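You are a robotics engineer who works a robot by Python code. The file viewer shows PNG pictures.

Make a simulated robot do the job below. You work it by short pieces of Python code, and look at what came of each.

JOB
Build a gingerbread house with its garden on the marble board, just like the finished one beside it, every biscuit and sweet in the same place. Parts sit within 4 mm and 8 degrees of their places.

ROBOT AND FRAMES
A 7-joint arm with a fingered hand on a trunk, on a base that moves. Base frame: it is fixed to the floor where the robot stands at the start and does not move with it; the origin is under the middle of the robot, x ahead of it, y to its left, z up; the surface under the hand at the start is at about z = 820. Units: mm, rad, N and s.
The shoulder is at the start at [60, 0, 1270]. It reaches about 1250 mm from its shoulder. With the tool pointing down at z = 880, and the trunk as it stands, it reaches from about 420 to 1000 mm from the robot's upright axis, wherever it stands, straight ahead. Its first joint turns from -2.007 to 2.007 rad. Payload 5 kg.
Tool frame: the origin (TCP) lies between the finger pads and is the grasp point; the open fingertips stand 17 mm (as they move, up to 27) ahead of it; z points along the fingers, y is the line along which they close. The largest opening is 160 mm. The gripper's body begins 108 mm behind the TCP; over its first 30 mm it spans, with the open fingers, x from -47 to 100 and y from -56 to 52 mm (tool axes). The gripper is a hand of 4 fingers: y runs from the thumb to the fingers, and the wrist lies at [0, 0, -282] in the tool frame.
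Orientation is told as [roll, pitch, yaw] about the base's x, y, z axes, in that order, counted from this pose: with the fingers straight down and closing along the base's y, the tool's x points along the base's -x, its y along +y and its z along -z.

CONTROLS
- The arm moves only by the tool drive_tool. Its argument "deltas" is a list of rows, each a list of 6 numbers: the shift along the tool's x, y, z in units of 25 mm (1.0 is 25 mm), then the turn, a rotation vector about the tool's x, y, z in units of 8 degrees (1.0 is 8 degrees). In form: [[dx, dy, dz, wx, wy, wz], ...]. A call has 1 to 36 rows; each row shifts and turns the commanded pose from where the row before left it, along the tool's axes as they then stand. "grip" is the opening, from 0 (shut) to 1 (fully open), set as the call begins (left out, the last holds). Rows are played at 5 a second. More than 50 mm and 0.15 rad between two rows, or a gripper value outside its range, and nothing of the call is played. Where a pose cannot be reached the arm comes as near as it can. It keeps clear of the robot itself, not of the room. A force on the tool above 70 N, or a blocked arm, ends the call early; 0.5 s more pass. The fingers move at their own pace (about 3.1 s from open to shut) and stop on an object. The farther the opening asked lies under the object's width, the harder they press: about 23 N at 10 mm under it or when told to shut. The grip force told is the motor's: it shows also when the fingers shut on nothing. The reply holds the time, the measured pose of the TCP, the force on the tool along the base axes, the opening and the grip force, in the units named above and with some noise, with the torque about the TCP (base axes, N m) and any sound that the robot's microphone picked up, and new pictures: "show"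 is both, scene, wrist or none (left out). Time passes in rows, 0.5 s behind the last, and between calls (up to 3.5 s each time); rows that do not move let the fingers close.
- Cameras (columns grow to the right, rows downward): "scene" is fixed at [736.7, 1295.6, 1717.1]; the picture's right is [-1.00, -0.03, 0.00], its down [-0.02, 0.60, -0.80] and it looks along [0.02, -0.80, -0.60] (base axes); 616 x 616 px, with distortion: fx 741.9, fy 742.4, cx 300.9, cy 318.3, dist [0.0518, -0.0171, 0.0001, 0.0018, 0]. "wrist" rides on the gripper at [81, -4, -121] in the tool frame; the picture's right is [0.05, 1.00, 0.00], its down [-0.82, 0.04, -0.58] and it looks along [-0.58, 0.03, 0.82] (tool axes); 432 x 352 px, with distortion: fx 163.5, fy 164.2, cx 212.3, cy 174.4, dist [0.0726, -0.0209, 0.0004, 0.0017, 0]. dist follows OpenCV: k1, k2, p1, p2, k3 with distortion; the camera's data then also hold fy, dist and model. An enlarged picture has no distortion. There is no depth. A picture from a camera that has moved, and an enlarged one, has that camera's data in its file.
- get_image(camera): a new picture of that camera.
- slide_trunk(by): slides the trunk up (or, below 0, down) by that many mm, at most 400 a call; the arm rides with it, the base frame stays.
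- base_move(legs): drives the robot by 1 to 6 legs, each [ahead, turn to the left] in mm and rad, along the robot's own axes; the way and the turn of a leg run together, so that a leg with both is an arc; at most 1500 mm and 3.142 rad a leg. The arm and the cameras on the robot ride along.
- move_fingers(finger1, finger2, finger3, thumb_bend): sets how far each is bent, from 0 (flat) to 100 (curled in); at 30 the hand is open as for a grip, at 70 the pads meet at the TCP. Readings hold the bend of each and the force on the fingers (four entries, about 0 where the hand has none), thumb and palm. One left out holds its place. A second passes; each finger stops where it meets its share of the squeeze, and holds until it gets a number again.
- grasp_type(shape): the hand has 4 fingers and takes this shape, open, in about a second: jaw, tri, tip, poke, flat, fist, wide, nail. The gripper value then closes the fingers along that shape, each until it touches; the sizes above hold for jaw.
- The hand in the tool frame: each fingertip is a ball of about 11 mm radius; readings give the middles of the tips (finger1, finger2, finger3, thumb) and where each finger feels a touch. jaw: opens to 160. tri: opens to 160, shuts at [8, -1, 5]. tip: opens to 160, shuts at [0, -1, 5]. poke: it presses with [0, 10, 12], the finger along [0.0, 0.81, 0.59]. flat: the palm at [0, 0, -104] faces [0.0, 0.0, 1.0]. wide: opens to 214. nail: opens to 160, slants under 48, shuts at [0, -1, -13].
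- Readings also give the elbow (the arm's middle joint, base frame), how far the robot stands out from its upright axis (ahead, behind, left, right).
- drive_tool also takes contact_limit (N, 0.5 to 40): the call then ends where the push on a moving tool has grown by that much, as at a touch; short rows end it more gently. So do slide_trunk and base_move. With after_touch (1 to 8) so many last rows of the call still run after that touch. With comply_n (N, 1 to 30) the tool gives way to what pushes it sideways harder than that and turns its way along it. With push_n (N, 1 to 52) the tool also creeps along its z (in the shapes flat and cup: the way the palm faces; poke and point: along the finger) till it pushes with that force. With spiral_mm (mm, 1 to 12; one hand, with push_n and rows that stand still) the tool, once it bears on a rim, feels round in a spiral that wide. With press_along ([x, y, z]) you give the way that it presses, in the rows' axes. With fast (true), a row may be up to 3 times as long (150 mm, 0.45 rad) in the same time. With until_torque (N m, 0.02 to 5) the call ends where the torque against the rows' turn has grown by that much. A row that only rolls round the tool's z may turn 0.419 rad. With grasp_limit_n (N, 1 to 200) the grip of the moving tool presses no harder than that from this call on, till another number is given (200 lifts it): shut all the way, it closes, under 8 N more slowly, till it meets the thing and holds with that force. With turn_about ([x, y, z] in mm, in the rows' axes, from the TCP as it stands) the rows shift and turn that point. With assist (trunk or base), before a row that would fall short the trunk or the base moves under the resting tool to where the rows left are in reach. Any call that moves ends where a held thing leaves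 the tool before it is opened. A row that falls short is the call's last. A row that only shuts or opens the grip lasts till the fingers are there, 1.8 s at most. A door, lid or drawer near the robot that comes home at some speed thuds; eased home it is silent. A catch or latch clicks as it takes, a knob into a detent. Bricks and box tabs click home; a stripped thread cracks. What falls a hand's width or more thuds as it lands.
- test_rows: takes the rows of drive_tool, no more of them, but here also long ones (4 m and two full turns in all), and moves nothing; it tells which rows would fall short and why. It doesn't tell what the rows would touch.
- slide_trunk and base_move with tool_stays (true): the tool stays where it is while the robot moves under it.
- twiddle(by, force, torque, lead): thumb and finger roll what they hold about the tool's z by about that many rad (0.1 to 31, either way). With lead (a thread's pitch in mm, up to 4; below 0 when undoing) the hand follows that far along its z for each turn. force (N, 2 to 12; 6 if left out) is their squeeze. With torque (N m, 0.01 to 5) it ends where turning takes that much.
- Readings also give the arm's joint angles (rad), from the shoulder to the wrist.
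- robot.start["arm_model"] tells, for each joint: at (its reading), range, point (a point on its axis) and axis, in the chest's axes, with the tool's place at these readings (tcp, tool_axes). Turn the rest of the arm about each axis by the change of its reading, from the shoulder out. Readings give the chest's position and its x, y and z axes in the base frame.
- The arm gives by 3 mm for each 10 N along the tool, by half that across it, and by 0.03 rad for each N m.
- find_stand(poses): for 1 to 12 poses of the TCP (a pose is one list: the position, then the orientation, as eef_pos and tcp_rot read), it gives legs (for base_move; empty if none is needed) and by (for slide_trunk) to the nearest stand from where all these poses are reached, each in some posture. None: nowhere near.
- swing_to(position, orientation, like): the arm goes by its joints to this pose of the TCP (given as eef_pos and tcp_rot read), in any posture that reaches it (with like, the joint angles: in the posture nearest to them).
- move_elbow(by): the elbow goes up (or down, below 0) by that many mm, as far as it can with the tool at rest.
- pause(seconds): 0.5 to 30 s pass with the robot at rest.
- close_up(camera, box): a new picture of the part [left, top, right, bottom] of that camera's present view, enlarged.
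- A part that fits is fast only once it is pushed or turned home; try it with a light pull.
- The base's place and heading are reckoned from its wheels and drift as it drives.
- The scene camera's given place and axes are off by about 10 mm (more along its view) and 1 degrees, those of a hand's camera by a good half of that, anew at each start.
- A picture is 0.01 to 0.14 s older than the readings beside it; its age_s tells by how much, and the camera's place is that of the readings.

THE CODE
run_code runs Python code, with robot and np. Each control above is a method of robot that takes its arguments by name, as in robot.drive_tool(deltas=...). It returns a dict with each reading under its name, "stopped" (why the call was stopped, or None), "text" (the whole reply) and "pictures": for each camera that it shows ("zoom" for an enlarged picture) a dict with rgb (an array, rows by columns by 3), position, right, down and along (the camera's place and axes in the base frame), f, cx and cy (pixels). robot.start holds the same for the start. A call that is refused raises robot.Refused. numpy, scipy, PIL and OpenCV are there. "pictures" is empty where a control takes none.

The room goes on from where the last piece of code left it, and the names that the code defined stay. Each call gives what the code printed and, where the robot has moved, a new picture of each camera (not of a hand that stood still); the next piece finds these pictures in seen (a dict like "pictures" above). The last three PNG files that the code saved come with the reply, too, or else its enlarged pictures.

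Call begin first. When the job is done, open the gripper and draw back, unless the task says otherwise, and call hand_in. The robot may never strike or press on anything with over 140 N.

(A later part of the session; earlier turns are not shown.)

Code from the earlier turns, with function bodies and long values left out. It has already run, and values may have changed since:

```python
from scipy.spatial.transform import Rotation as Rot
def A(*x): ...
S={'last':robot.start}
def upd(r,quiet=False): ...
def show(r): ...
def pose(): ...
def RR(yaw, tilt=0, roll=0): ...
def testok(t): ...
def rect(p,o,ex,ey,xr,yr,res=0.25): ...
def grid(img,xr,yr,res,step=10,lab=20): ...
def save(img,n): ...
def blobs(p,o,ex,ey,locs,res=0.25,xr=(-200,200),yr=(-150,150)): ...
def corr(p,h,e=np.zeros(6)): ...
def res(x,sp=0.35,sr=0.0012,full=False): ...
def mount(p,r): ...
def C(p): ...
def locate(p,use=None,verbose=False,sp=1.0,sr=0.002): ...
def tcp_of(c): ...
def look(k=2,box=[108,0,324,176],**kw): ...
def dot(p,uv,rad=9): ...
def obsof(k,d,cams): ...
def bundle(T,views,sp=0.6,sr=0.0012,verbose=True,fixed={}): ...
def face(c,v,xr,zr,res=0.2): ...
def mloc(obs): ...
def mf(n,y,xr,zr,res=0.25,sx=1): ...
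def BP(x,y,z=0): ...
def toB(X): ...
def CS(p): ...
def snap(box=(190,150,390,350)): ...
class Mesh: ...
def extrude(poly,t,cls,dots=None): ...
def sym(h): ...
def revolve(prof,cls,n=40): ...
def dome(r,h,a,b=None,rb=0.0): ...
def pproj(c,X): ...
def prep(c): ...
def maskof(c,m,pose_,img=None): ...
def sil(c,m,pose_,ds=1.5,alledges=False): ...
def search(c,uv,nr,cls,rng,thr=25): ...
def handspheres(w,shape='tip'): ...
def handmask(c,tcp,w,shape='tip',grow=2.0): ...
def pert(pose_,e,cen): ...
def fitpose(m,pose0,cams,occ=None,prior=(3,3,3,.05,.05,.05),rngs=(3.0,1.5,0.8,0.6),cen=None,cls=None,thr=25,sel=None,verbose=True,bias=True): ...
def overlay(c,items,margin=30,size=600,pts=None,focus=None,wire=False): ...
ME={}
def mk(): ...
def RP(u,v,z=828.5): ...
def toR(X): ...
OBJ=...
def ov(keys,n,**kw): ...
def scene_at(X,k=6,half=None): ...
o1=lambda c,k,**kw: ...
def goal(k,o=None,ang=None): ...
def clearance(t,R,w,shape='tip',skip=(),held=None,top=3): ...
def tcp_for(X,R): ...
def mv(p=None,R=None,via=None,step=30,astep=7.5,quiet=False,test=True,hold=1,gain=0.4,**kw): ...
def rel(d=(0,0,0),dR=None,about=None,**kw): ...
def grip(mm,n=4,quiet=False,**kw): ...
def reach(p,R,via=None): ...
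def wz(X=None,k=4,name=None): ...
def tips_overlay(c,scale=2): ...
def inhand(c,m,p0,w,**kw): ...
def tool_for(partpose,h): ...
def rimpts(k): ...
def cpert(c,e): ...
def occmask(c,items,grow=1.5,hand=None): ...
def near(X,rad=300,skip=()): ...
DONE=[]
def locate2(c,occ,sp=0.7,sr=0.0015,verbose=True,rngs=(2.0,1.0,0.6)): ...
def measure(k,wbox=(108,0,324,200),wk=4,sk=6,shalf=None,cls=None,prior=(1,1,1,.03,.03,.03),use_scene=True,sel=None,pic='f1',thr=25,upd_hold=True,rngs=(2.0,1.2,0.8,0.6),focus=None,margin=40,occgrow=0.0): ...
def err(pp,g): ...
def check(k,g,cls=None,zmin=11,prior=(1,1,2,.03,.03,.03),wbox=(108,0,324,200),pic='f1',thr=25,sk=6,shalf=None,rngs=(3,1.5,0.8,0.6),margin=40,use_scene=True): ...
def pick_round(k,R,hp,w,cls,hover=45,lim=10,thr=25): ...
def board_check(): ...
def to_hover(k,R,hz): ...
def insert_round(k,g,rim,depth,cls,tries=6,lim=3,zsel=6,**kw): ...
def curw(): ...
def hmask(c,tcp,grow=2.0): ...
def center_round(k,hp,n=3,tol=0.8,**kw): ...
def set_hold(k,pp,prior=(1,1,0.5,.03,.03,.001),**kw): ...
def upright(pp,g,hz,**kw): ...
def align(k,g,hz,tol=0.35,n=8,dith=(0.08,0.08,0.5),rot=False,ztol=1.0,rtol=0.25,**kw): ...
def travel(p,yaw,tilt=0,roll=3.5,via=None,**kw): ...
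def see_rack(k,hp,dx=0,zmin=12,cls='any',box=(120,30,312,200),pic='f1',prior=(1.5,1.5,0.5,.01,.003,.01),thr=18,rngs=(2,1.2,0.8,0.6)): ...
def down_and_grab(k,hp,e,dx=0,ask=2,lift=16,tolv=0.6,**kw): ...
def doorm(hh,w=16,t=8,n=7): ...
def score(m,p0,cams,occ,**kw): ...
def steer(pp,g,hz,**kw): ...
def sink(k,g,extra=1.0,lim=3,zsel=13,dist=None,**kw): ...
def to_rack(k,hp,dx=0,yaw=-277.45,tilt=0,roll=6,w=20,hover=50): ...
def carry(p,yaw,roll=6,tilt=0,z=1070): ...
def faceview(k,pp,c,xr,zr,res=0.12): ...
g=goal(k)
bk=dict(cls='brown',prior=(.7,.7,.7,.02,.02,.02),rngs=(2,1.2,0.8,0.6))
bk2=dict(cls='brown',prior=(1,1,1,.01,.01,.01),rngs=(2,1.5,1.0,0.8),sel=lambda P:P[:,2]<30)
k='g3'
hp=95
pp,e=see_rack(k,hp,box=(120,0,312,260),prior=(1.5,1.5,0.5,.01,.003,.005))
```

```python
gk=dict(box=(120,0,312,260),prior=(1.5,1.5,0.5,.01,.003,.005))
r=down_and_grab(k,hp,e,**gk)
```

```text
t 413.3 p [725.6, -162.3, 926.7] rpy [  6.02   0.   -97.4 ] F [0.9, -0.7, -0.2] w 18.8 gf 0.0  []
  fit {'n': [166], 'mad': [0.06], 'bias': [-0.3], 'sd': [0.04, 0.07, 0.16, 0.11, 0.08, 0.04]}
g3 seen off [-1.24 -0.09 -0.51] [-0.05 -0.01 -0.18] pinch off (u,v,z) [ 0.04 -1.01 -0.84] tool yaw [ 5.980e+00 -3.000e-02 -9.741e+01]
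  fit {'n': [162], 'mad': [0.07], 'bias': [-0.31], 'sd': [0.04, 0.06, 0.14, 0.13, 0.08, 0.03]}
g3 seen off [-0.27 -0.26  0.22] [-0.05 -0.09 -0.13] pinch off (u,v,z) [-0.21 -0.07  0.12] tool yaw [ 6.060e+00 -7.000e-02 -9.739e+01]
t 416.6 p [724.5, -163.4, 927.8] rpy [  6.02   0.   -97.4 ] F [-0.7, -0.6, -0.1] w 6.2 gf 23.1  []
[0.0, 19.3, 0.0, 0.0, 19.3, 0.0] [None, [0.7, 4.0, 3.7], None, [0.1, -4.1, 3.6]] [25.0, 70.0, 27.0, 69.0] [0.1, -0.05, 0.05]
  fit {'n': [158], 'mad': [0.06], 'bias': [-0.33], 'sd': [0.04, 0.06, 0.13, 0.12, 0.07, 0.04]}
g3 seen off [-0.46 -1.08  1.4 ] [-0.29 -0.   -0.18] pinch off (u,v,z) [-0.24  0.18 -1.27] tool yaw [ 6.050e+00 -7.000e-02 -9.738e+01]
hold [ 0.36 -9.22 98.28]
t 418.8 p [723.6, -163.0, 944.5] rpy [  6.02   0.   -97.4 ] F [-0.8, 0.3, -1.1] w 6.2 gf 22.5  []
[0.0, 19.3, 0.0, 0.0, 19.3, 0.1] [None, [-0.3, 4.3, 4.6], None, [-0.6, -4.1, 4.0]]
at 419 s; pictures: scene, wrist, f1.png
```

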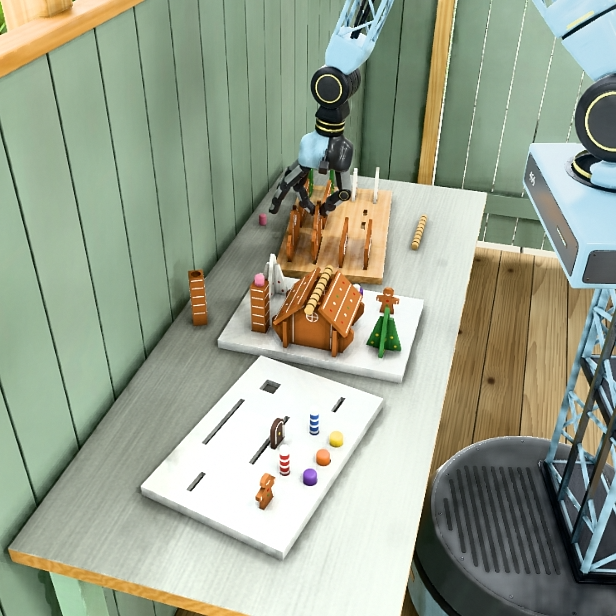

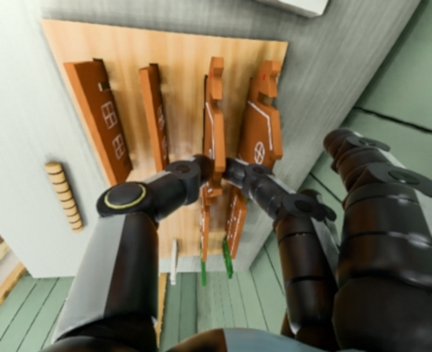

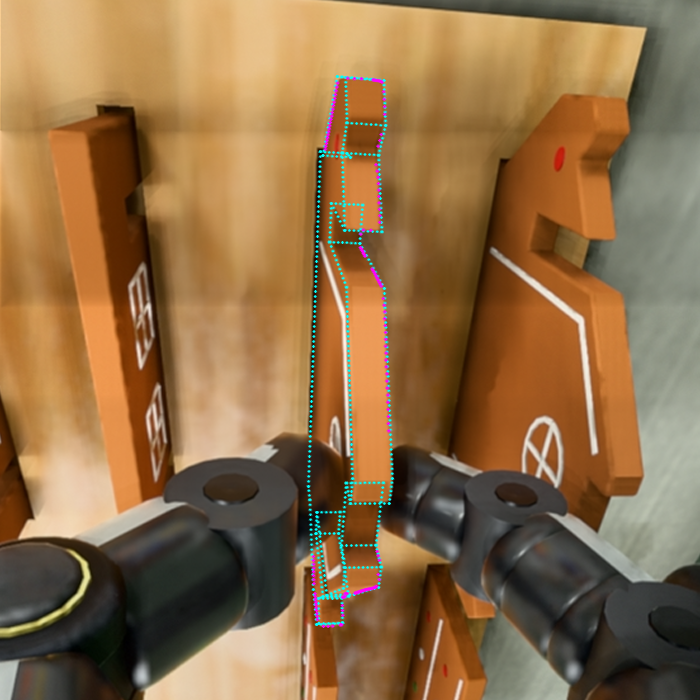

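```python
OBJ['gB']=OBJ.pop('g3'); k='gB'; S['hold']=(k,S['hold'][1]); g=goal(k)
rel([0,0,100],step=15)
carry([870,470,1000],-150,z=1110)
gm=dict(cls='brown',wbox=(108,0,324,230),sk=5)
pp=measure(k,prior=(2,2,2,.02,.02,.02),rngs=(3,1.5,0.8,0.6),**gm); print(Rot.from_matrix(pp[1]).as_euler('xyz',degrees=True))
save(faceview(k,pp,S['cams'][1],(-90,90),(-8,125),res=0.15),'f2')
```

```text
t 420.9 p [724.7, -163.1, 1044.7] rpy [  6.02   0.   -97.4 ] F [-0.9, 0.0, -1.8] w 6.2 gf 23.4  []
t 427.4 p [871.8, 470.0, 1110.4] rpy [   5.96    0.23 -150.06] F [0.0, 0.1, -0.9] w 6.1 gf 23.5  []
   joints [-0.45, 0.644, 0.096, 1.649, -0.213, 0.855, 1.705] elbow [540.1, 295.6, 1661.9]
t 428.7 p [870.4, 470.3, 999.1] rpy [   5.84    0.4  -150.06] F [0.4, -0.7, 0.4] w 6.1 gf 23.2  []
  loc wrist n 325 mad 0.09 e [-0.59  0.97 -0.11] [0.6 1.7 0.9] b -0.35
  fit {'n': [231, 289], 'mad': [0.15, 0.06], 'bias': [-0.16, -0.47], 'sd': [0.02, 0.05, 0.05, 0.06, 0.05, 0.03]}
  in hand [-9.00e-02 -8.49e+00  9.90e+01] change [-0.45  0.73  0.73] [-0.68 -0.16 -0.03]
[-0.64431761 -0.18911873 29.80141643]
at 429 s; pictures: scene, wrist, f1.png, f2.png
```

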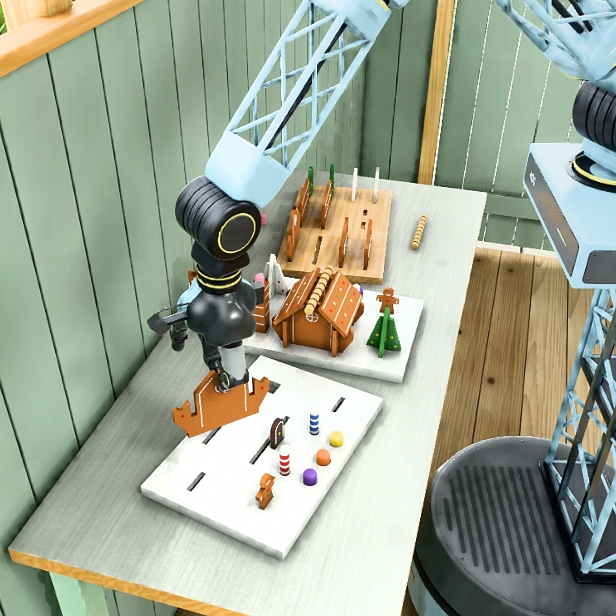

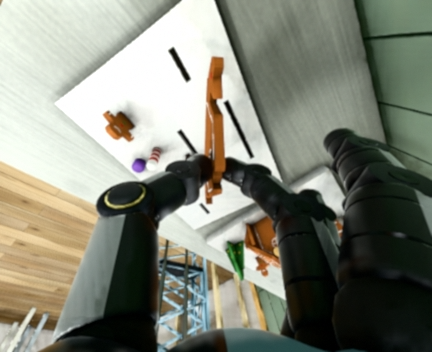

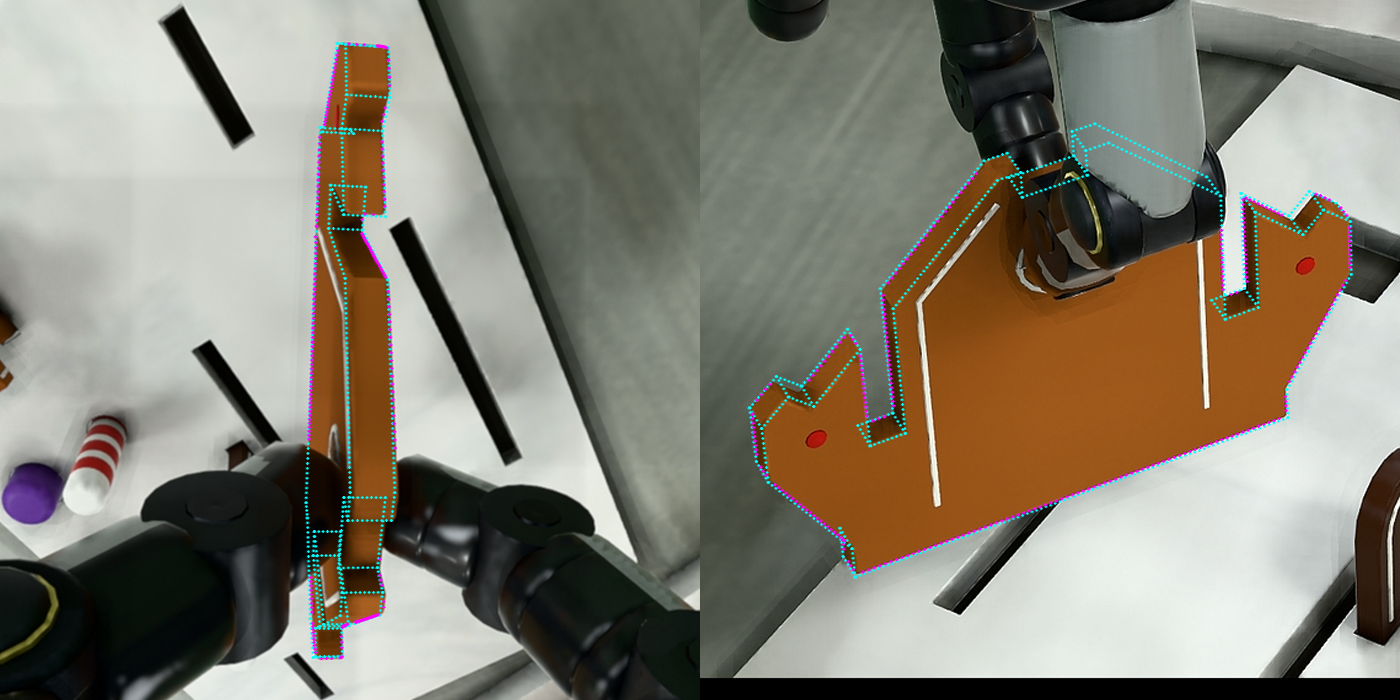

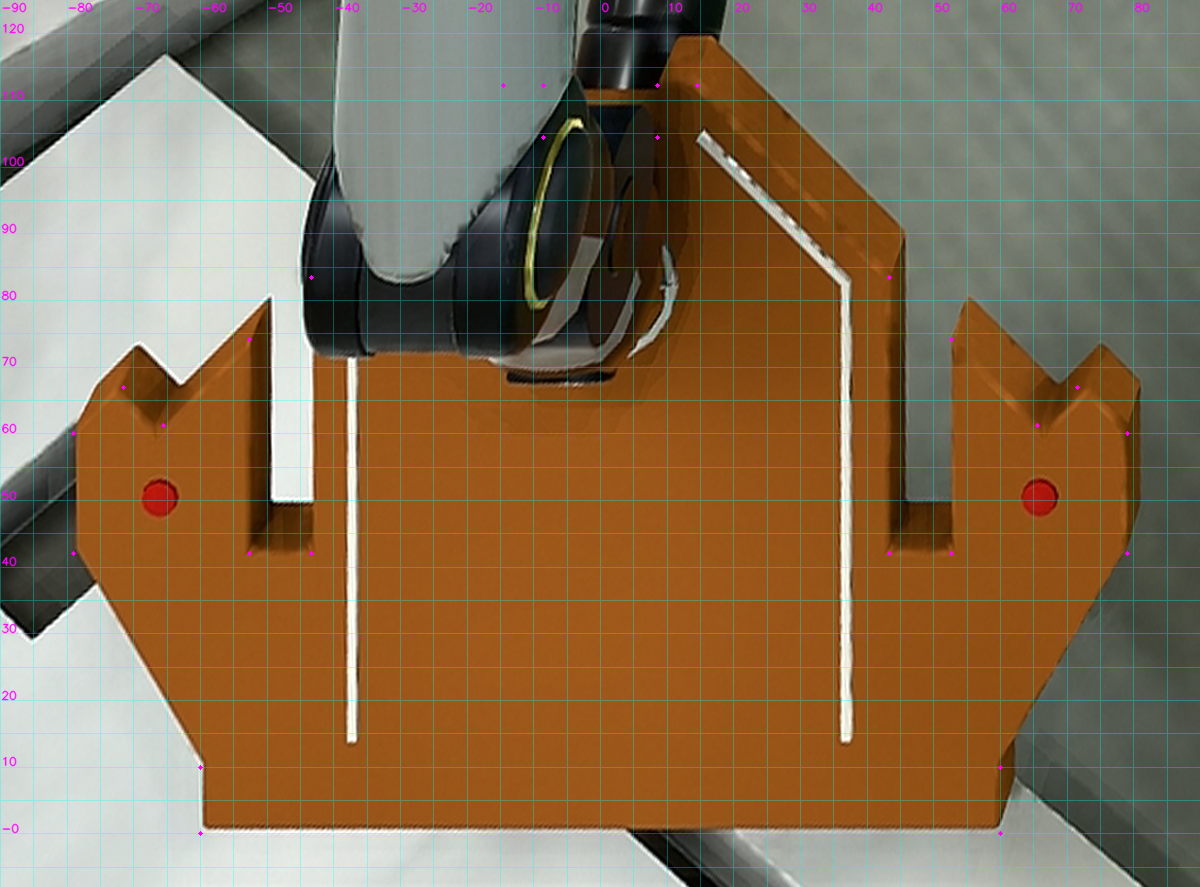

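```python
ME['gable']=extrude(sym([(59.9,0),(59.9,10),(78.8,42),(78.8,59.3),(71.5,66.2),(65.8,60.6),(52.7,73.7),(52.7,42),(43.3,42),(43.3,83.1),(14.4,112),(8.5,112),(8.5,104.3)]),8,'brown')
R=RR(62.65,0,6); h=S['hold'][1]; t=g[0]+A(0,0,30)-R@h[0]
mv([870,470,1050],quiet=True); travel([t[0],t[1],1050],62.65,0,6); mv(t,hold=2,step=20)
gk2=dict(gm,prior=(.7,.7,.7,.01,.01,.01),rngs=(2,1.2,0.8,0.6))
pp=measure(k,**gk2); print(err(pp,g)); steer(pp,g,14,step=10)
pp=align(k,g,11.7,tol=0.3,n=8,rot=True,rtol=0.2,dith=(0.06,0.06,0.06),**gk2)
```

```text
t 436.1 p [883.9, 399.1, 1051.7] rpy [ 5.9  -0.17 62.4 ] F [0.0, -0.5, -0.8] w 5.8 gf 23.1  []
   joints [0.312, 1.028, 1.047, 1.653, -0.88, 1.091, -1.684] elbow [665.3, 44.0, 1529.3]
t 437.8 p [884.0, 399.6, 960.9] rpy [ 5.96 -0.17 62.4 ] F [0.3, 0.1, -0.5] w 5.8 gf 22.7  []
  loc wrist n 215 mad 0.03 e [ 0.13 -0.99 -0.32] [ 0.7 -0.3 -1.7] b -0.05
  fit {'n': [213, 194], 'mad': [0.07, 0.06], 'bias': [-0.33, -0.25], 'sd': [0.02, 0.03, 0.04, 0.06, 0.04, 0.02]}
  in hand [ 0.51 -9.39 98.31] change [ 0.61 -0.9  -0.7 ] [ 1.08  0.18 -0.18]
(array([ 0.66971782, -1.09447028, 32.9149029 ]), array([-0.18423926, -0.07401114, -0.29317914]))
t 438.7 p [882.3, 399.7, 942.1] rpy [ 6.36  0.11 62.97] F [0.9, -0.2, -0.2] w 5.8 gf 23.0  []
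gB err [-0.04  0.15 14.06] rot [0.25 0.15 0.16] [0.08, 0.05] [230, 194]
gB err [-0.75 -0.47 11.73] rot [-0.13 -0.05  0.18] [0.09, 0.04] [229, 195]
gB err [-0.77 -0.63 11.91] rot [-0.13 -0.07  0.14] [0.06, 0.04] [228, 195]
gB err [-0.54 -0.66 11.47] rot [-0.1  -0.   -0.33] [0.05, 0.05] [226, 193]
gB err [-0.58 -0.64 11.51] rot [-0.14 -0.07 -0.36] [0.06, 0.04] [229, 193]
gB err [ 0.49 -0.32 11.06] rot [-0.13 -0.1   0.12] [0.06, 0.05] [229, 195]
gB err [-0.07  0.39 11.77] rot [0.33 0.17 0.16] [0.08, 0.04] [229, 194]
gB err [-0.33  1.19 11.15] rot [0.27 0.21 0.16] [0.09, 0.05] [229, 196]
  loc wrist n 213 mad 0.04 e [ 0.71 -0.16 -0.85] [ 2.3 -1.5  1.7] b -0.10
  fit {'n': [229, 196], 'mad': [0.09, 0.05], 'bias': [-0.36, -0.28], 'sd': [0.02, 0.03, 0.03, 0.06, 0.04, 0.02]}
  in hand [ 0.42 -9.34 98.38] change [-0.05 -0.06  0.02] [0.05 0.06 0.03]
at 443 s; pictures: scene, wrist, f1.png
```

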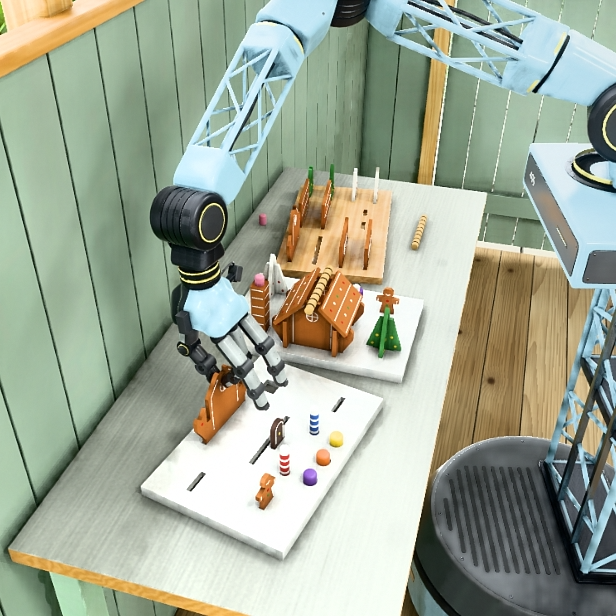

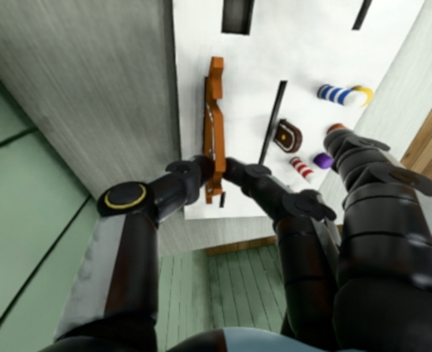

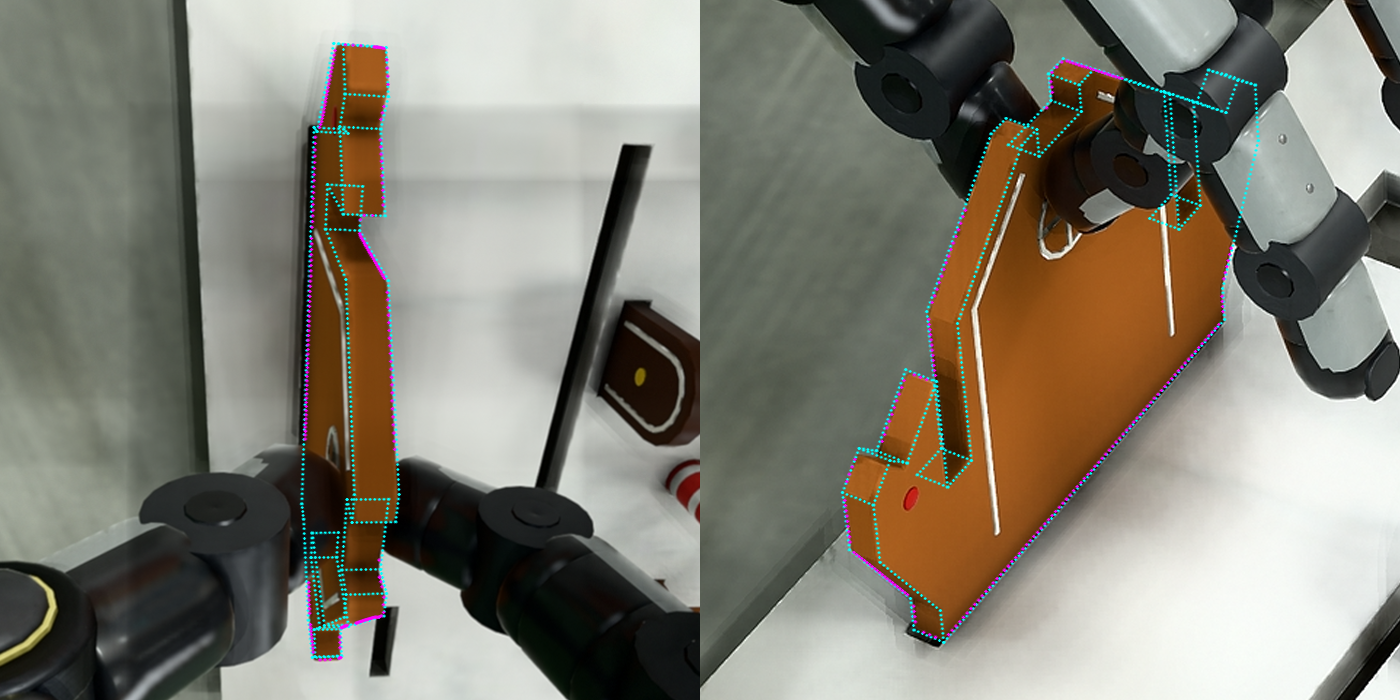

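```python
pp=align(k,g,12,tol=0.3,n=14,rot=True,rtol=0.22,ztol=1.6,dith=(0.08,0.08,0.1),**gk2)
e,rv=err(pp,g); print(e,rv)
```

```text
gB err [-0.33  1.19 11.15] rot [0.27 0.21 0.16] [0.09, 0.05] [229, 196]
gB err [ 0.38 -1.04 12.63] rot [-0.15 -0.06  0.11] [0.07, 0.04] [230, 196]
gB err [-0.12 -0.11 11.96] rot [-0.2  -0.03  0.16] [0.06, 0.03] [227, 195]
  loc wrist n 212 mad 0.04 e [-0.4  -0.97  0.19] [2.  0.8 0.1] b -0.09
  fit {'n': [227, 195], 'mad': [0.06, 0.03], 'bias': [-0.4, -0.26], 'sd': [0.02, 0.03, 0.03, 0.05, 0.04, 0.02]}
  in hand [ 0.58 -9.37 98.07] change [ 0.29 -0.19 -0.3 ] [ 0.08  0.03 -0.03]
[-0.11532752 -0.11377776 11.96409039] [-0.19610339 -0.0319411   0.16360294]
at 444 s; pictures: scene, wrist, f1.png
```

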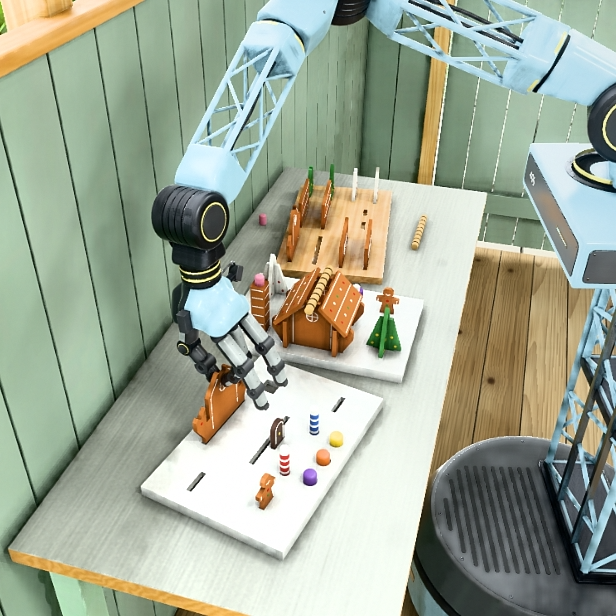

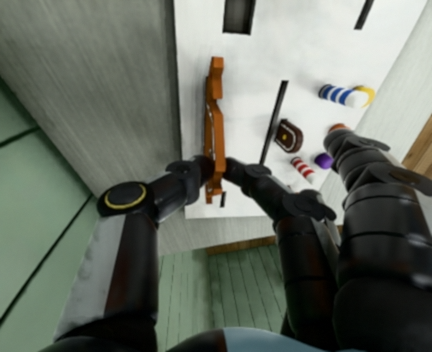

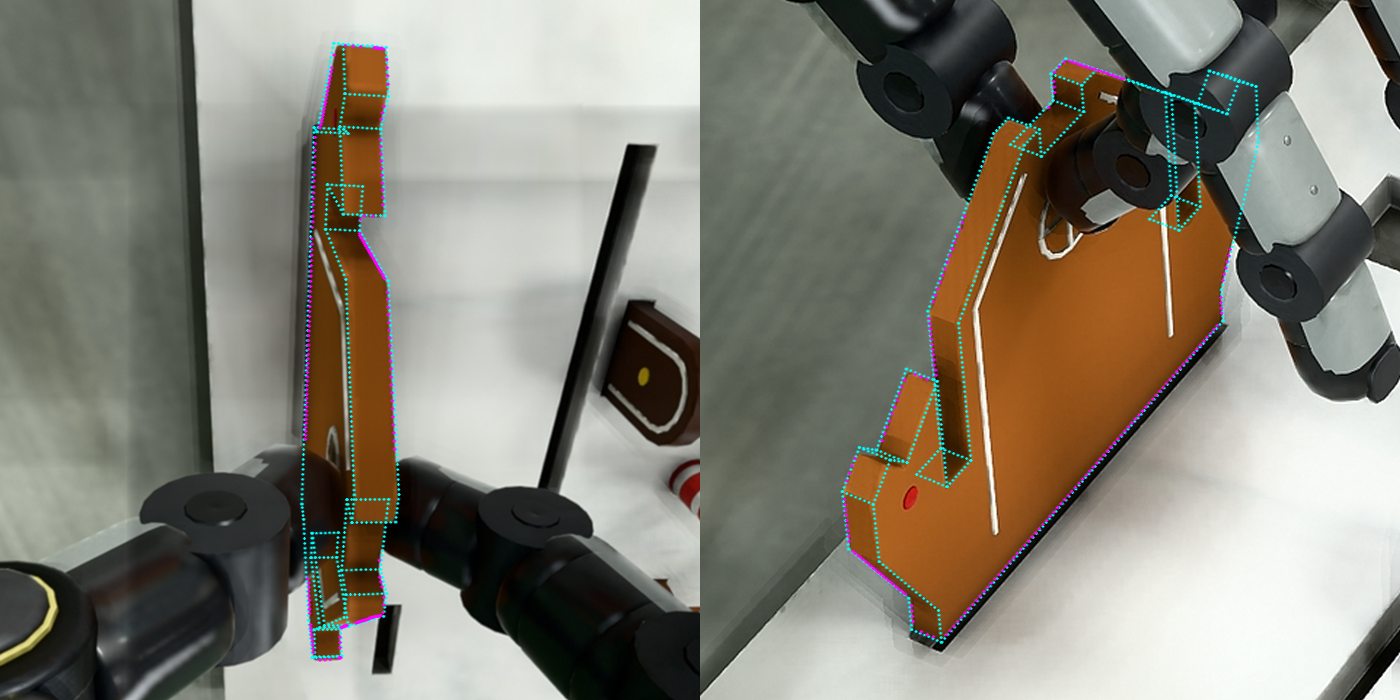

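```python
def trunk(by,lim=3):
    z0=S['last']['chest position'][2]
    r=upd(robot.slide_trunk(by=float(by),contact_limit=lim) if lim else robot.slide_trunk(by=float(by)))
    if r['stopped']: S['cmd']=pose()
    else: S['cmd']=(S['cmd'][0]+A(0,0,by),S['cmd'][1])
    print('   chest',z0,'->',r['chest position'][2],r['joint angles']); return r
print(S['last']['joint angles'])
r=trunk(-6)
pp=measure(k,**dict(gk2,sel=lambda P:P[:,2]>12)); print(err(pp,g))
```

```text
[0.264, 1.159, 0.946, 1.649, -0.997, 0.972, -1.641]
t 444.9 p [883.0, 399.5, 933.0] rpy [ 6.020e+00 -6.000e-02  6.285e+01] F [-0.3, 0.5, -1.3] w 5.8 gf 23.1  []
   chest 1289.1 -> 1282.0 [0.262, 1.157, 0.944, 1.648, -0.993, 0.972, -1.644]
  loc wrist n 210 mad 0.03 e [ 0.31 -0.4   0.27] [ 0.8  0.5 -1.3] b -0.10
  fit {'n': [167, 106], 'mad': [0.06, 0.07], 'bias': [-0.4, -0.26], 'sd': [0.02, 0.03, 0.05, 0.08, 0.06, 0.03]}
  in hand [ 0.57 -9.02 98.38] change [-0.01  0.35  0.31] [-0.21  0.12  0.02]
(array([3.17790602e-01, 5.50248844e-03, 5.89934945e+00]), array([0.02244884, 0.0684736 , 0.13549573]))
at 445 s; pictures: scene, wrist, f1.png
```

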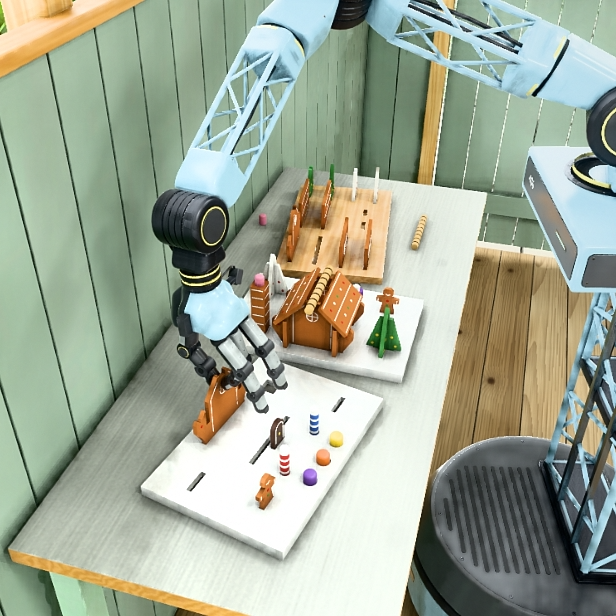

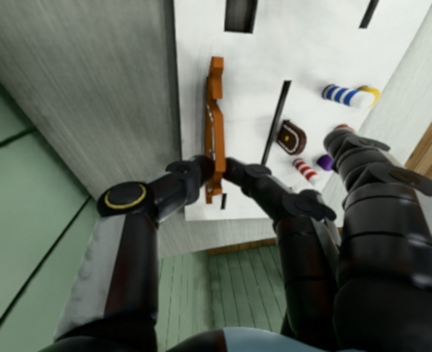

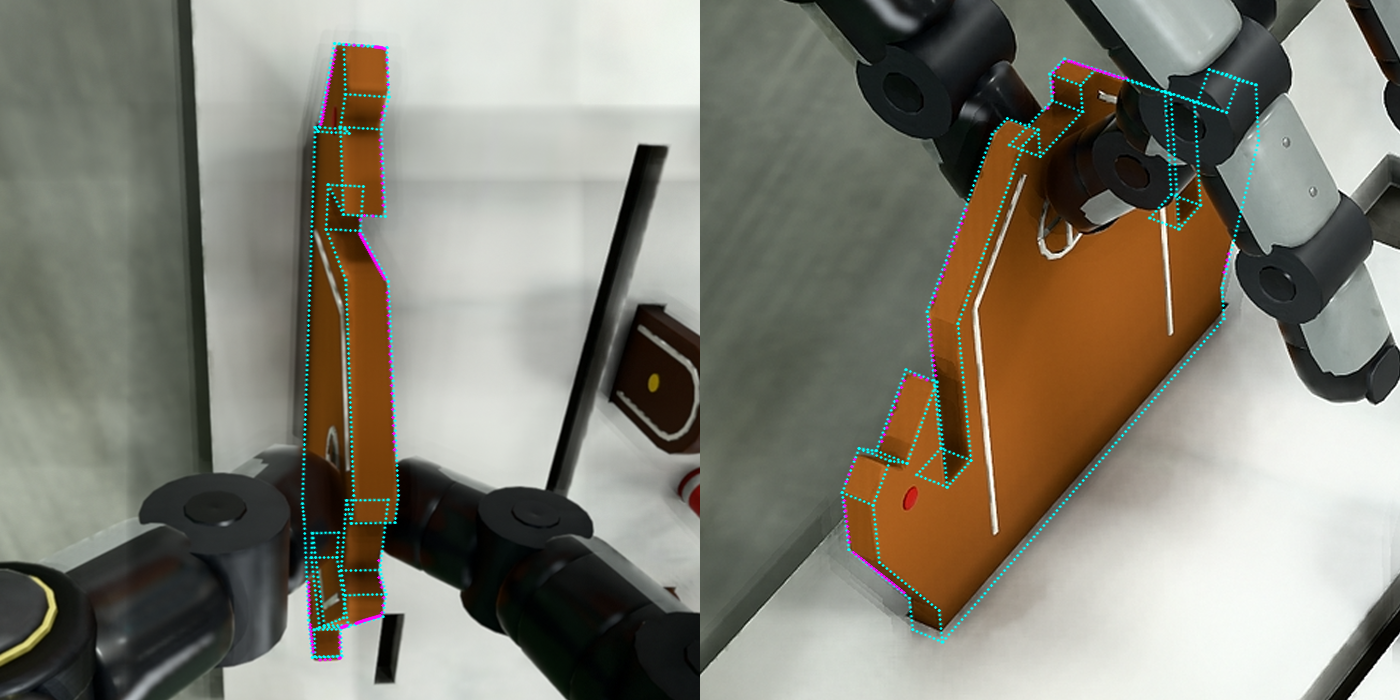

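```python
r=trunk(-6.3)
pp=measure(k,**dict(gk2,sel=lambda P:P[:,2]>12),pic=None); e,rv=err(pp,g); print(e,rv)
if e[2]<1.5:
    grip(20,n=5); r=trunk(12.3+20,lim=None); rel([0,0,20],step=8); DONE.append(k)
    pp=check(k,g,cls='brown',zmin=13,wbox=(108,0,324,230),sk=5,rngs=(2,1.2,0.8,0.6))
```

```text
t 445.9 p [883.2, 399.4, 927.9] rpy [ 5.900e+00 -6.000e-02  6.285e+01] F [0.8, 0.5, -0.4] w 5.8 gf 23.2  []
   chest 1282.0 -> 1276.2 [0.264, 1.157, 0.948, 1.649, -0.997, 0.974, -1.641]
  loc wrist n 213 mad 0.04 e [-0.4  -0.05  0.13] [ 1.7 -0.6  0.2] b -0.13
  fit {'n': [168, 105], 'mad': [0.06, 0.07], 'bias': [-0.39, -0.25], 'sd': [0.02, 0.03, 0.05, 0.08, 0.06, 0.03]}
  in hand [ 0.54 -9.1  98.33] change [-0.03 -0.08 -0.06] [ 0.06 -0.05  0.03]
[0.21565768 0.33844006 0.08252068] [-0.04199875  0.03569272  0.10306107]
t 447.9 p [883.2, 399.4, 927.8] rpy [ 6.020e+00 -6.000e-02  6.285e+01] F [-0.7, -0.2, 0.6] w 19.2 gf 0.0  []
t 449.0 p [881.6, 399.7, 960.5] rpy [ 6.020e+00 -6.000e-02  6.285e+01] F [-0.4, 0.1, -0.3] w 19.1 gf 0.0  []
   chest 1276.3 -> 1307.1 [0.264, 1.154, 0.946, 1.649, -0.991, 0.976, -1.642]
t 450.0 p [882.0, 400.3, 981.9] rpy [ 5.900e+00 -6.000e-02  6.285e+01] F [-1.1, 0.1, -0.5] w 19.1 gf 0.1  []
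  loc wrist n 256 mad 0.03 e [ 0.9  -0.36 -0.58] [ 1.6 -0.6 -2.2] b -0.13
  fit {'n': [171, 166], 'mad': [0.12, 0.07], 'bias': [-0.51, -0.28], 'sd': [0.02, 0.03, 0.05, 0.06, 0.05, 0.03]}
gB off goal [ 0.12 -0.01 -0.14] deg [-0.15  0.11  0.11]
at 450 s; pictures: scene, wrist, f1.png
```

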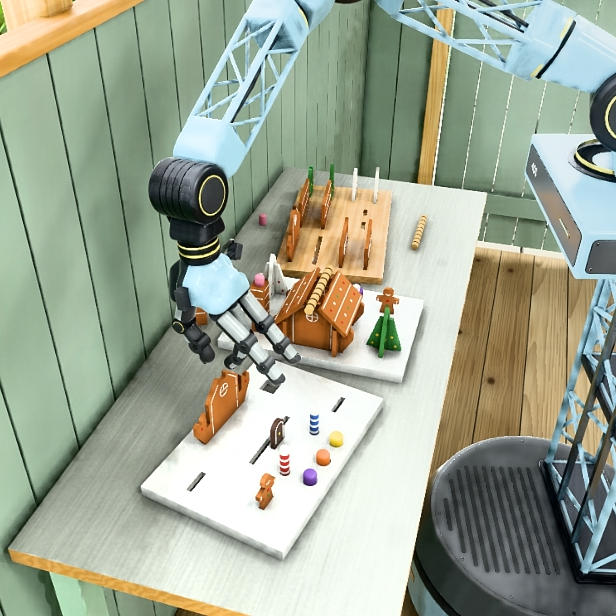

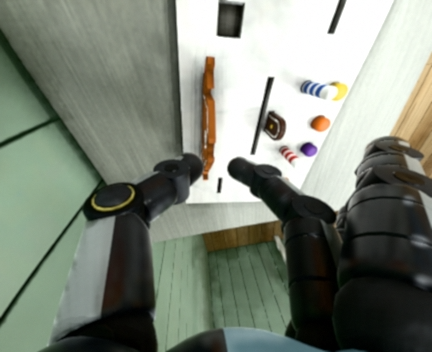

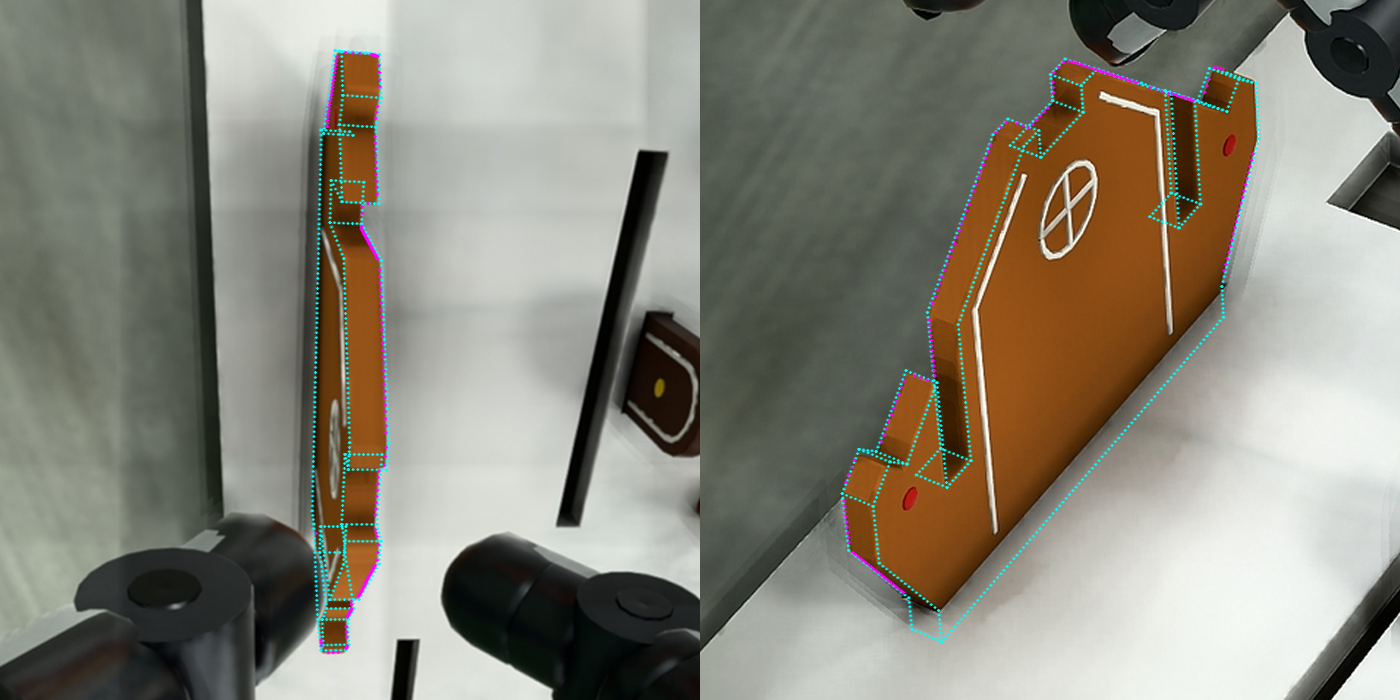

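```python
k='g4'; hp=95
to_rack(k,hp,yaw=-97.45,w=20)
pp,e=see_rack(k,hp,pic='f2',**gk)
r=down_and_grab(k,hp,e,**gk)
```

```text
clear [(22.7, 'wall', 2), (67.8, 'rack', 1), (72.2, 'w2', 1), (83.1, 'table', 1)]
t 456.6 p [778.5, -170.7, 1054.2] rpy [  5.84  -0.23 -97.46] F [-0.8, -0.2, 0.5] w 19.1 gf 0.0  []
   joints [0.853, 0.634, 0.396, 1.97, -0.4, 0.515, -0.079] elbow [462.5, -87.7, 1687.5]
t 457.8 p [778.5, -170.5, 978.5] rpy [  6.13  -0.11 -97.35] F [1.2, 1.0, -0.2] w 19.1 gf 0.1  []
  fit {'n': [147], 'mad': [0.08], 'bias': [-0.22], 'sd': [0.07, 0.08, 0.29, 0.17, 0.08, 0.06]}
g4 seen off [ 1.65  0.41 -0.12] [ 0.02 -0.4   0.03] pinch off (u,v,z) [-0.38  0.36 51.  ] tool yaw [ 5.980e+00  2.000e-02 -9.734e+01]
t 460.5 p [779.1, -170.7, 928.0] rpy [  6.13  -0.11 -97.35] F [0.2, 1.1, 0.8] w 19.1 gf 0.0  []
  fit {'n': [166], 'mad': [0.06], 'bias': [-0.18], 'sd': [0.03, 0.06, 0.13, 0.13, 0.07, 0.03]}
g4 seen off [0.38 0.36 0.06] [-0.16 -0.43 -0.11] pinch off (u,v,z) [ 0.42 -0.74 -0.94] tool yaw [ 6.090e+00  2.000e-02 -9.739e+01]
  fit {'n': [161], 'mad': [0.06], 'bias': [-0.16], 'sd': [0.04, 0.07, 0.14, 0.12, 0.08, 0.03]}
g4 seen off [ 0.18 -0.35  0.18] [-0.19 -0.29 -0.01] pinch off (u,v,z) [0.15 0.41 0.26] tool yaw [ 6.09e+00 -7.00e-02 -9.73e+01]
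t 463.6 p [779.0, -170.7, 927.9] rpy [  6.13  -0.11 -97.35] F [-0.4, 0.4, -0.1] w 3.1 gf 22.6  []
[0.0, 22.3, 0.1, 0.0, 22.3, 0.0] [None, [-0.2, 4.4, 5.4], None, [0.5, -4.4, 4.4]] [21.0, 70.0, 26.0, 69.0] [-0.05, -0.1, 0.01]
  fit {'n': [142], 'mad': [0.07], 'bias': [-0.06], 'sd': [0.04, 0.06, 0.13, 0.1, 0.08, 0.04]}
g4 seen off [ 0.11 -0.18  1.25] [-0.06 -0.28  0.02] pinch off (u,v,z) [ 0.26  0.22 -1.23] tool yaw [ 6.06e+00 -6.00e-02 -9.73e+01]
hold [ 0.31 -9.59 98.28]
t 465.6 p [778.2, -169.3, 945.6] rpy [  6.13  -0.11 -97.35] F [0.3, 0.1, 0.0] w 3.1 gf 23.0  []
[0.0, 22.3, 0.0, 0.0, 22.3, 0.0] [None, [-0.1, 3.7, 5.0], None, [-0.4, -4.1, 5.5]]
at 466 s; pictures: scene, wrist, f2.png, f1.png
```

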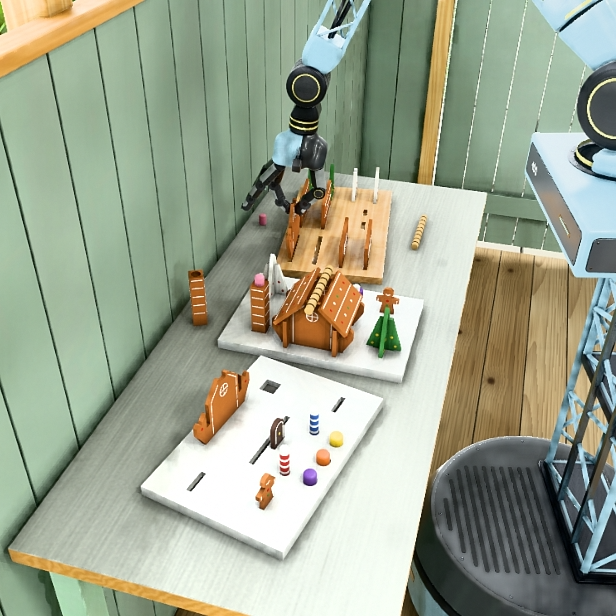

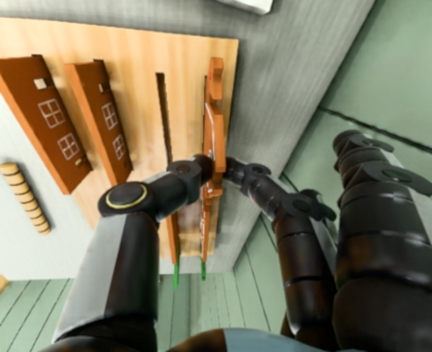

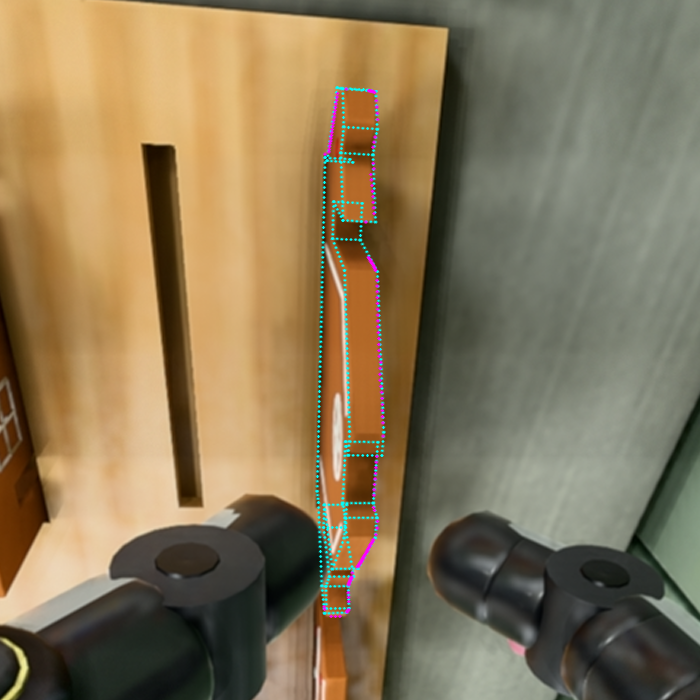

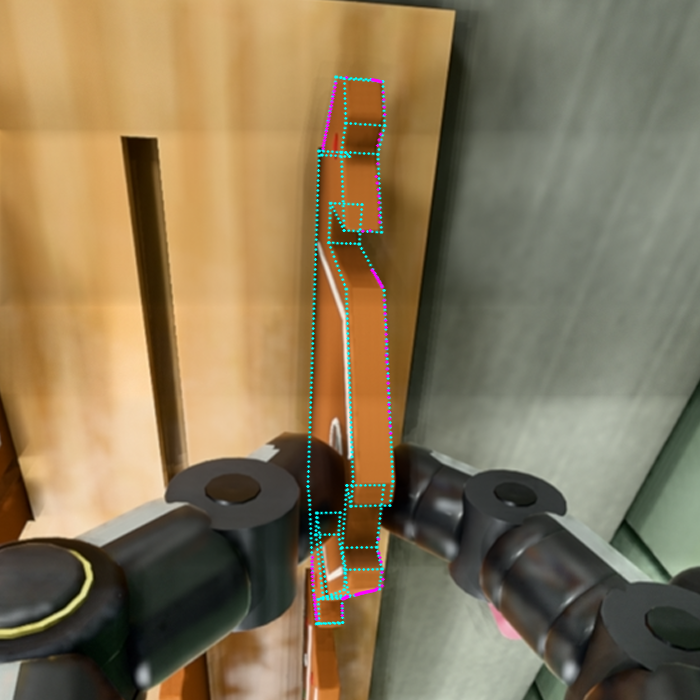

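```python
OBJ['gF']=OBJ.pop('g4'); k='gF'; S['hold']=(k,S['hold'][1]); g=goal(k)
rel([0,0,100],step=15)
R=RR(62.65,0,6); h=S['hold'][1]; t=g[0]+A(0,0,75)-R@h[0]
print(clearance(t-A(0,0,75),R,20,skip=[k],top=4))
carry(t,62.65,z=1110)
pp=measure(k,**dict(gk2,prior=(1.5,1.5,1.5,.02,.02,.02),rngs=(3,2,1.2,0.8,0.6))); print(err(pp,g))
```

```text
t 467.5 p [777.8, -171.0, 1045.4] rpy [  6.13  -0.23 -97.35] F [0.4, 0.0, -0.6] w 3.1 gf 22.9  []
[(20.0, 'gB', 1), (25.2, 'door', 0), (38.7, 'cR', 6), (38.8, 'cB', 6)]
t 474.1 p [803.1, 442.3, 1109.3] rpy [ 6.07 -0.17 62.51] F [0.4, 0.6, -0.7] w 3.1 gf 23.1  []
   joints [0.302, 0.918, 1.103, 1.82, -0.834, 1.04, -1.546] elbow [635.5, 59.9, 1596.6]
t 475.4 p [801.9, 443.1, 1003.5] rpy [ 6.13 -0.29 62.45] F [-0.4, 0.1, 0.4] w 3.1 gf 22.9  []
  loc wrist n 171 mad 0.06 e [ 0.47 -0.88 -0.34] [2.  2.4 0.6] b -0.25
  fit {'n': [225, 200], 'mad': [0.12, 0.07], 'bias': [-0.13, -0.31], 'sd': [0.02, 0.03, 0.04, 0.06, 0.04, 0.03]}
  in hand [-8.000e-02 -9.810e+00  9.873e+01] change [-0.39 -0.23  0.45] [ 0.27 -0.17 -0.15]
(array([ 1.95832789,  1.03306791, 74.95756729]), array([-0.02764604, -0.15210727, -0.2141569 ]))
at 475 s; pictures: scene, wrist, f1.png
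```

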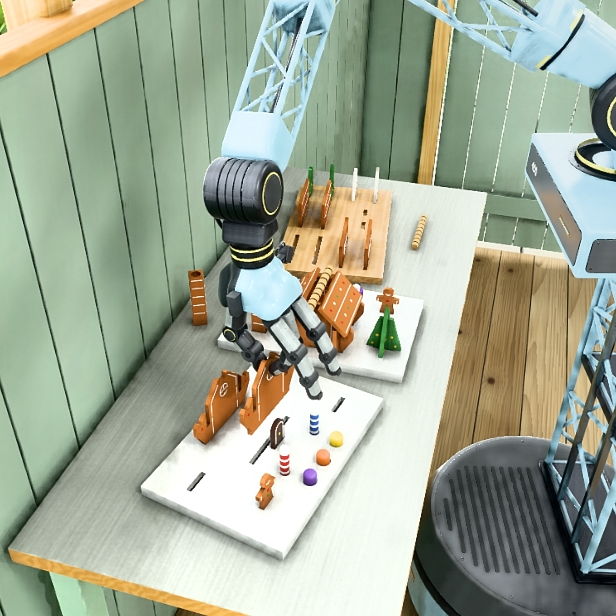

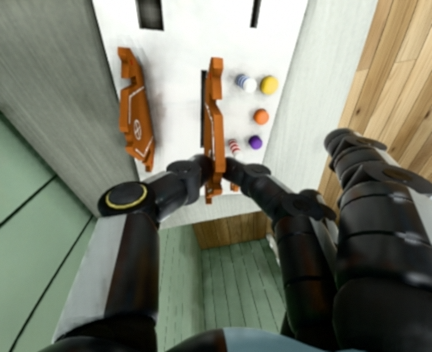

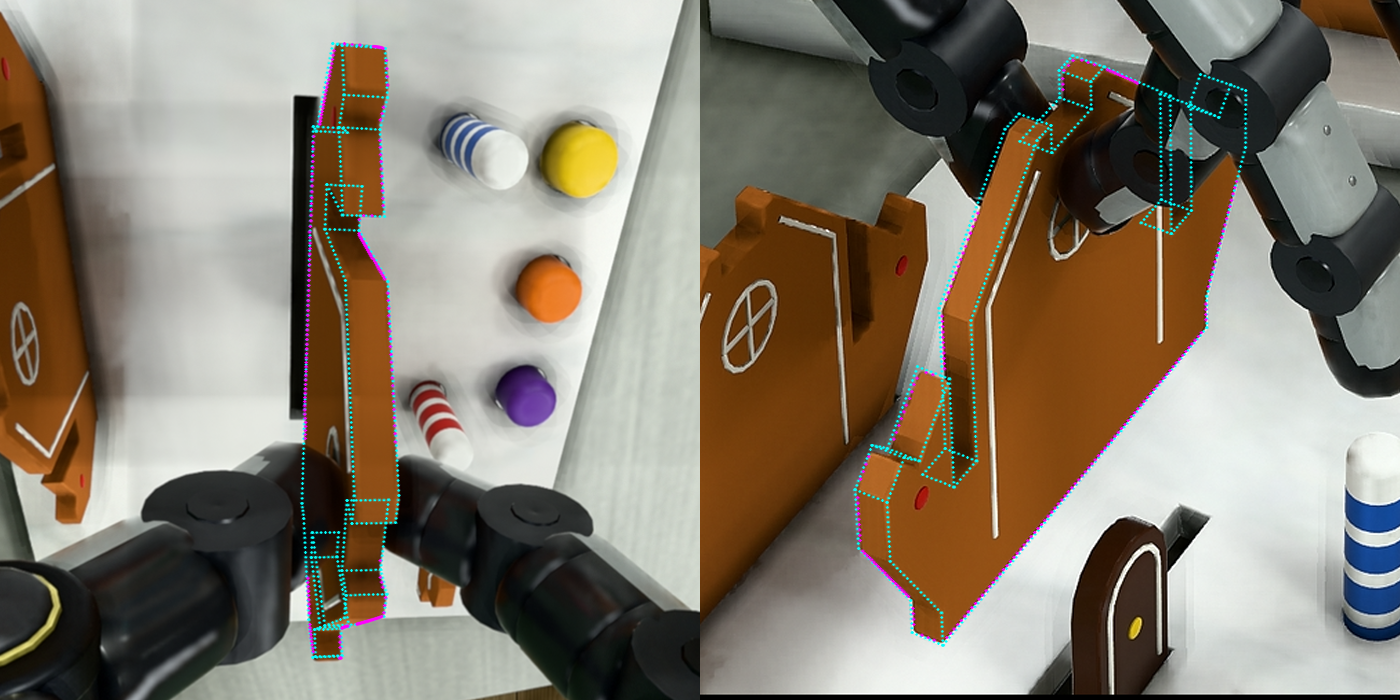

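```python
src=open('lib8.py').read()
src=src.replace("cams=[cw]; occ=[hmask(cw,(t,R),1.0)]","cams=[cw]; occ=[occmask(cw,near(t,skip=[k]),1.5,hmask(cw,(t,R),1.0))]")
src=src.replace("front=[(mm,pp) for mm,pp in near(t,skip=[k]) if (pp[0]-p0[0])@cs_['_R'][2]<-12]","front=near(t,400,skip=[k])+[(ME[GOAL[q][0]],goal(q,OM,angM)) for q in GOAL]").replace("occmask(cs_,front,1.0,","occmask(cs_,front,1.5,")
src=src.replace("DONE=[]\n","")
i=src.index('def hmask'); j=src.index('def near'); src=src[:i]+src[j:]
open('lib8.py','w').write(src); exec(src)
steer(pp,g,64,step=10)
r=rel([0,0,-50],step=5,contact_limit=3); assert not r['stopped']
pp=align(k,g,12,tol=0.3,n=16,rot=True,rtol=0.22,ztol=1.6,dith=(0.08,0.08,0.1),**gk2)
e,rv=err(pp,g); print(e,rv)
```

```text
t 476.4 p [803.6, 441.2, 992.5] rpy [ 5.79  0.17 62.34] F [0.3, -0.1, -1.7] w 3.1 gf 22.8  []
t 478.9 p [803.1, 439.2, 942.9] rpy [ 5.79  0.17 62.34] F [-0.2, -0.1, -0.3] w 3.1 gf 23.3  []
gF err [-0.59 -2.45 14.02] rot [-0.61  0.29 -0.31] [0.04, 0.04] [209, 172]
gF err [-0.58 -1.23 11.71] rot [0.07 0.15 0.18] [0.07, 0.05] [209, 174]
gF err [ 0.25  0.49 11.59] rot [-0.01  0.09  0.25] [0.11, 0.04] [212, 174]
gF err [ 0.44  0.27 11.99] rot [-0.03  0.16  0.24] [0.08, 0.04] [211, 174]
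gF err [ 0.35  0.21 12.1 ] rot [-0.04  0.19  0.23] [0.08, 0.04] [211, 175]
gF err [ 0.29  0.92 12.18] rot [ 0.22 -0.25 -0.27] [0.09, 0.03] [211, 175]
gF err [ 0.05  0.79 12.29] rot [ 0.21 -0.27 -0.27] [0.08, 0.04] [212, 175]
gF err [-0.44  0.49 11.87] rot [-0.03  0.15  0.24] [0.08, 0.04] [211, 174]
gF err [-0.22 -0.25 12.22] rot [-0.09  0.18  0.16] [0.06, 0.04] [156, 175]
  loc wrist n 104 mad 0.04 e [0.42 0.55 0.22] [ 1.8 -1.6 -0.6] b 0.02
  fit {'n': [156, 175], 'mad': [0.06, 0.04], 'bias': [-0.11, -0.3], 'sd': [0.03, 0.03, 0.04, 0.07, 0.05, 0.02]}
  in hand [ 0.33 -9.71 98.56] change [0.21 0.39 0.35] [0.07 0.05 0.08]
[-0.22010015 -0.24755397 12.21565184] [-0.08569163  0.17666378  0.15806403]
at 483 s; pictures: scene, wrist, f1.png
```

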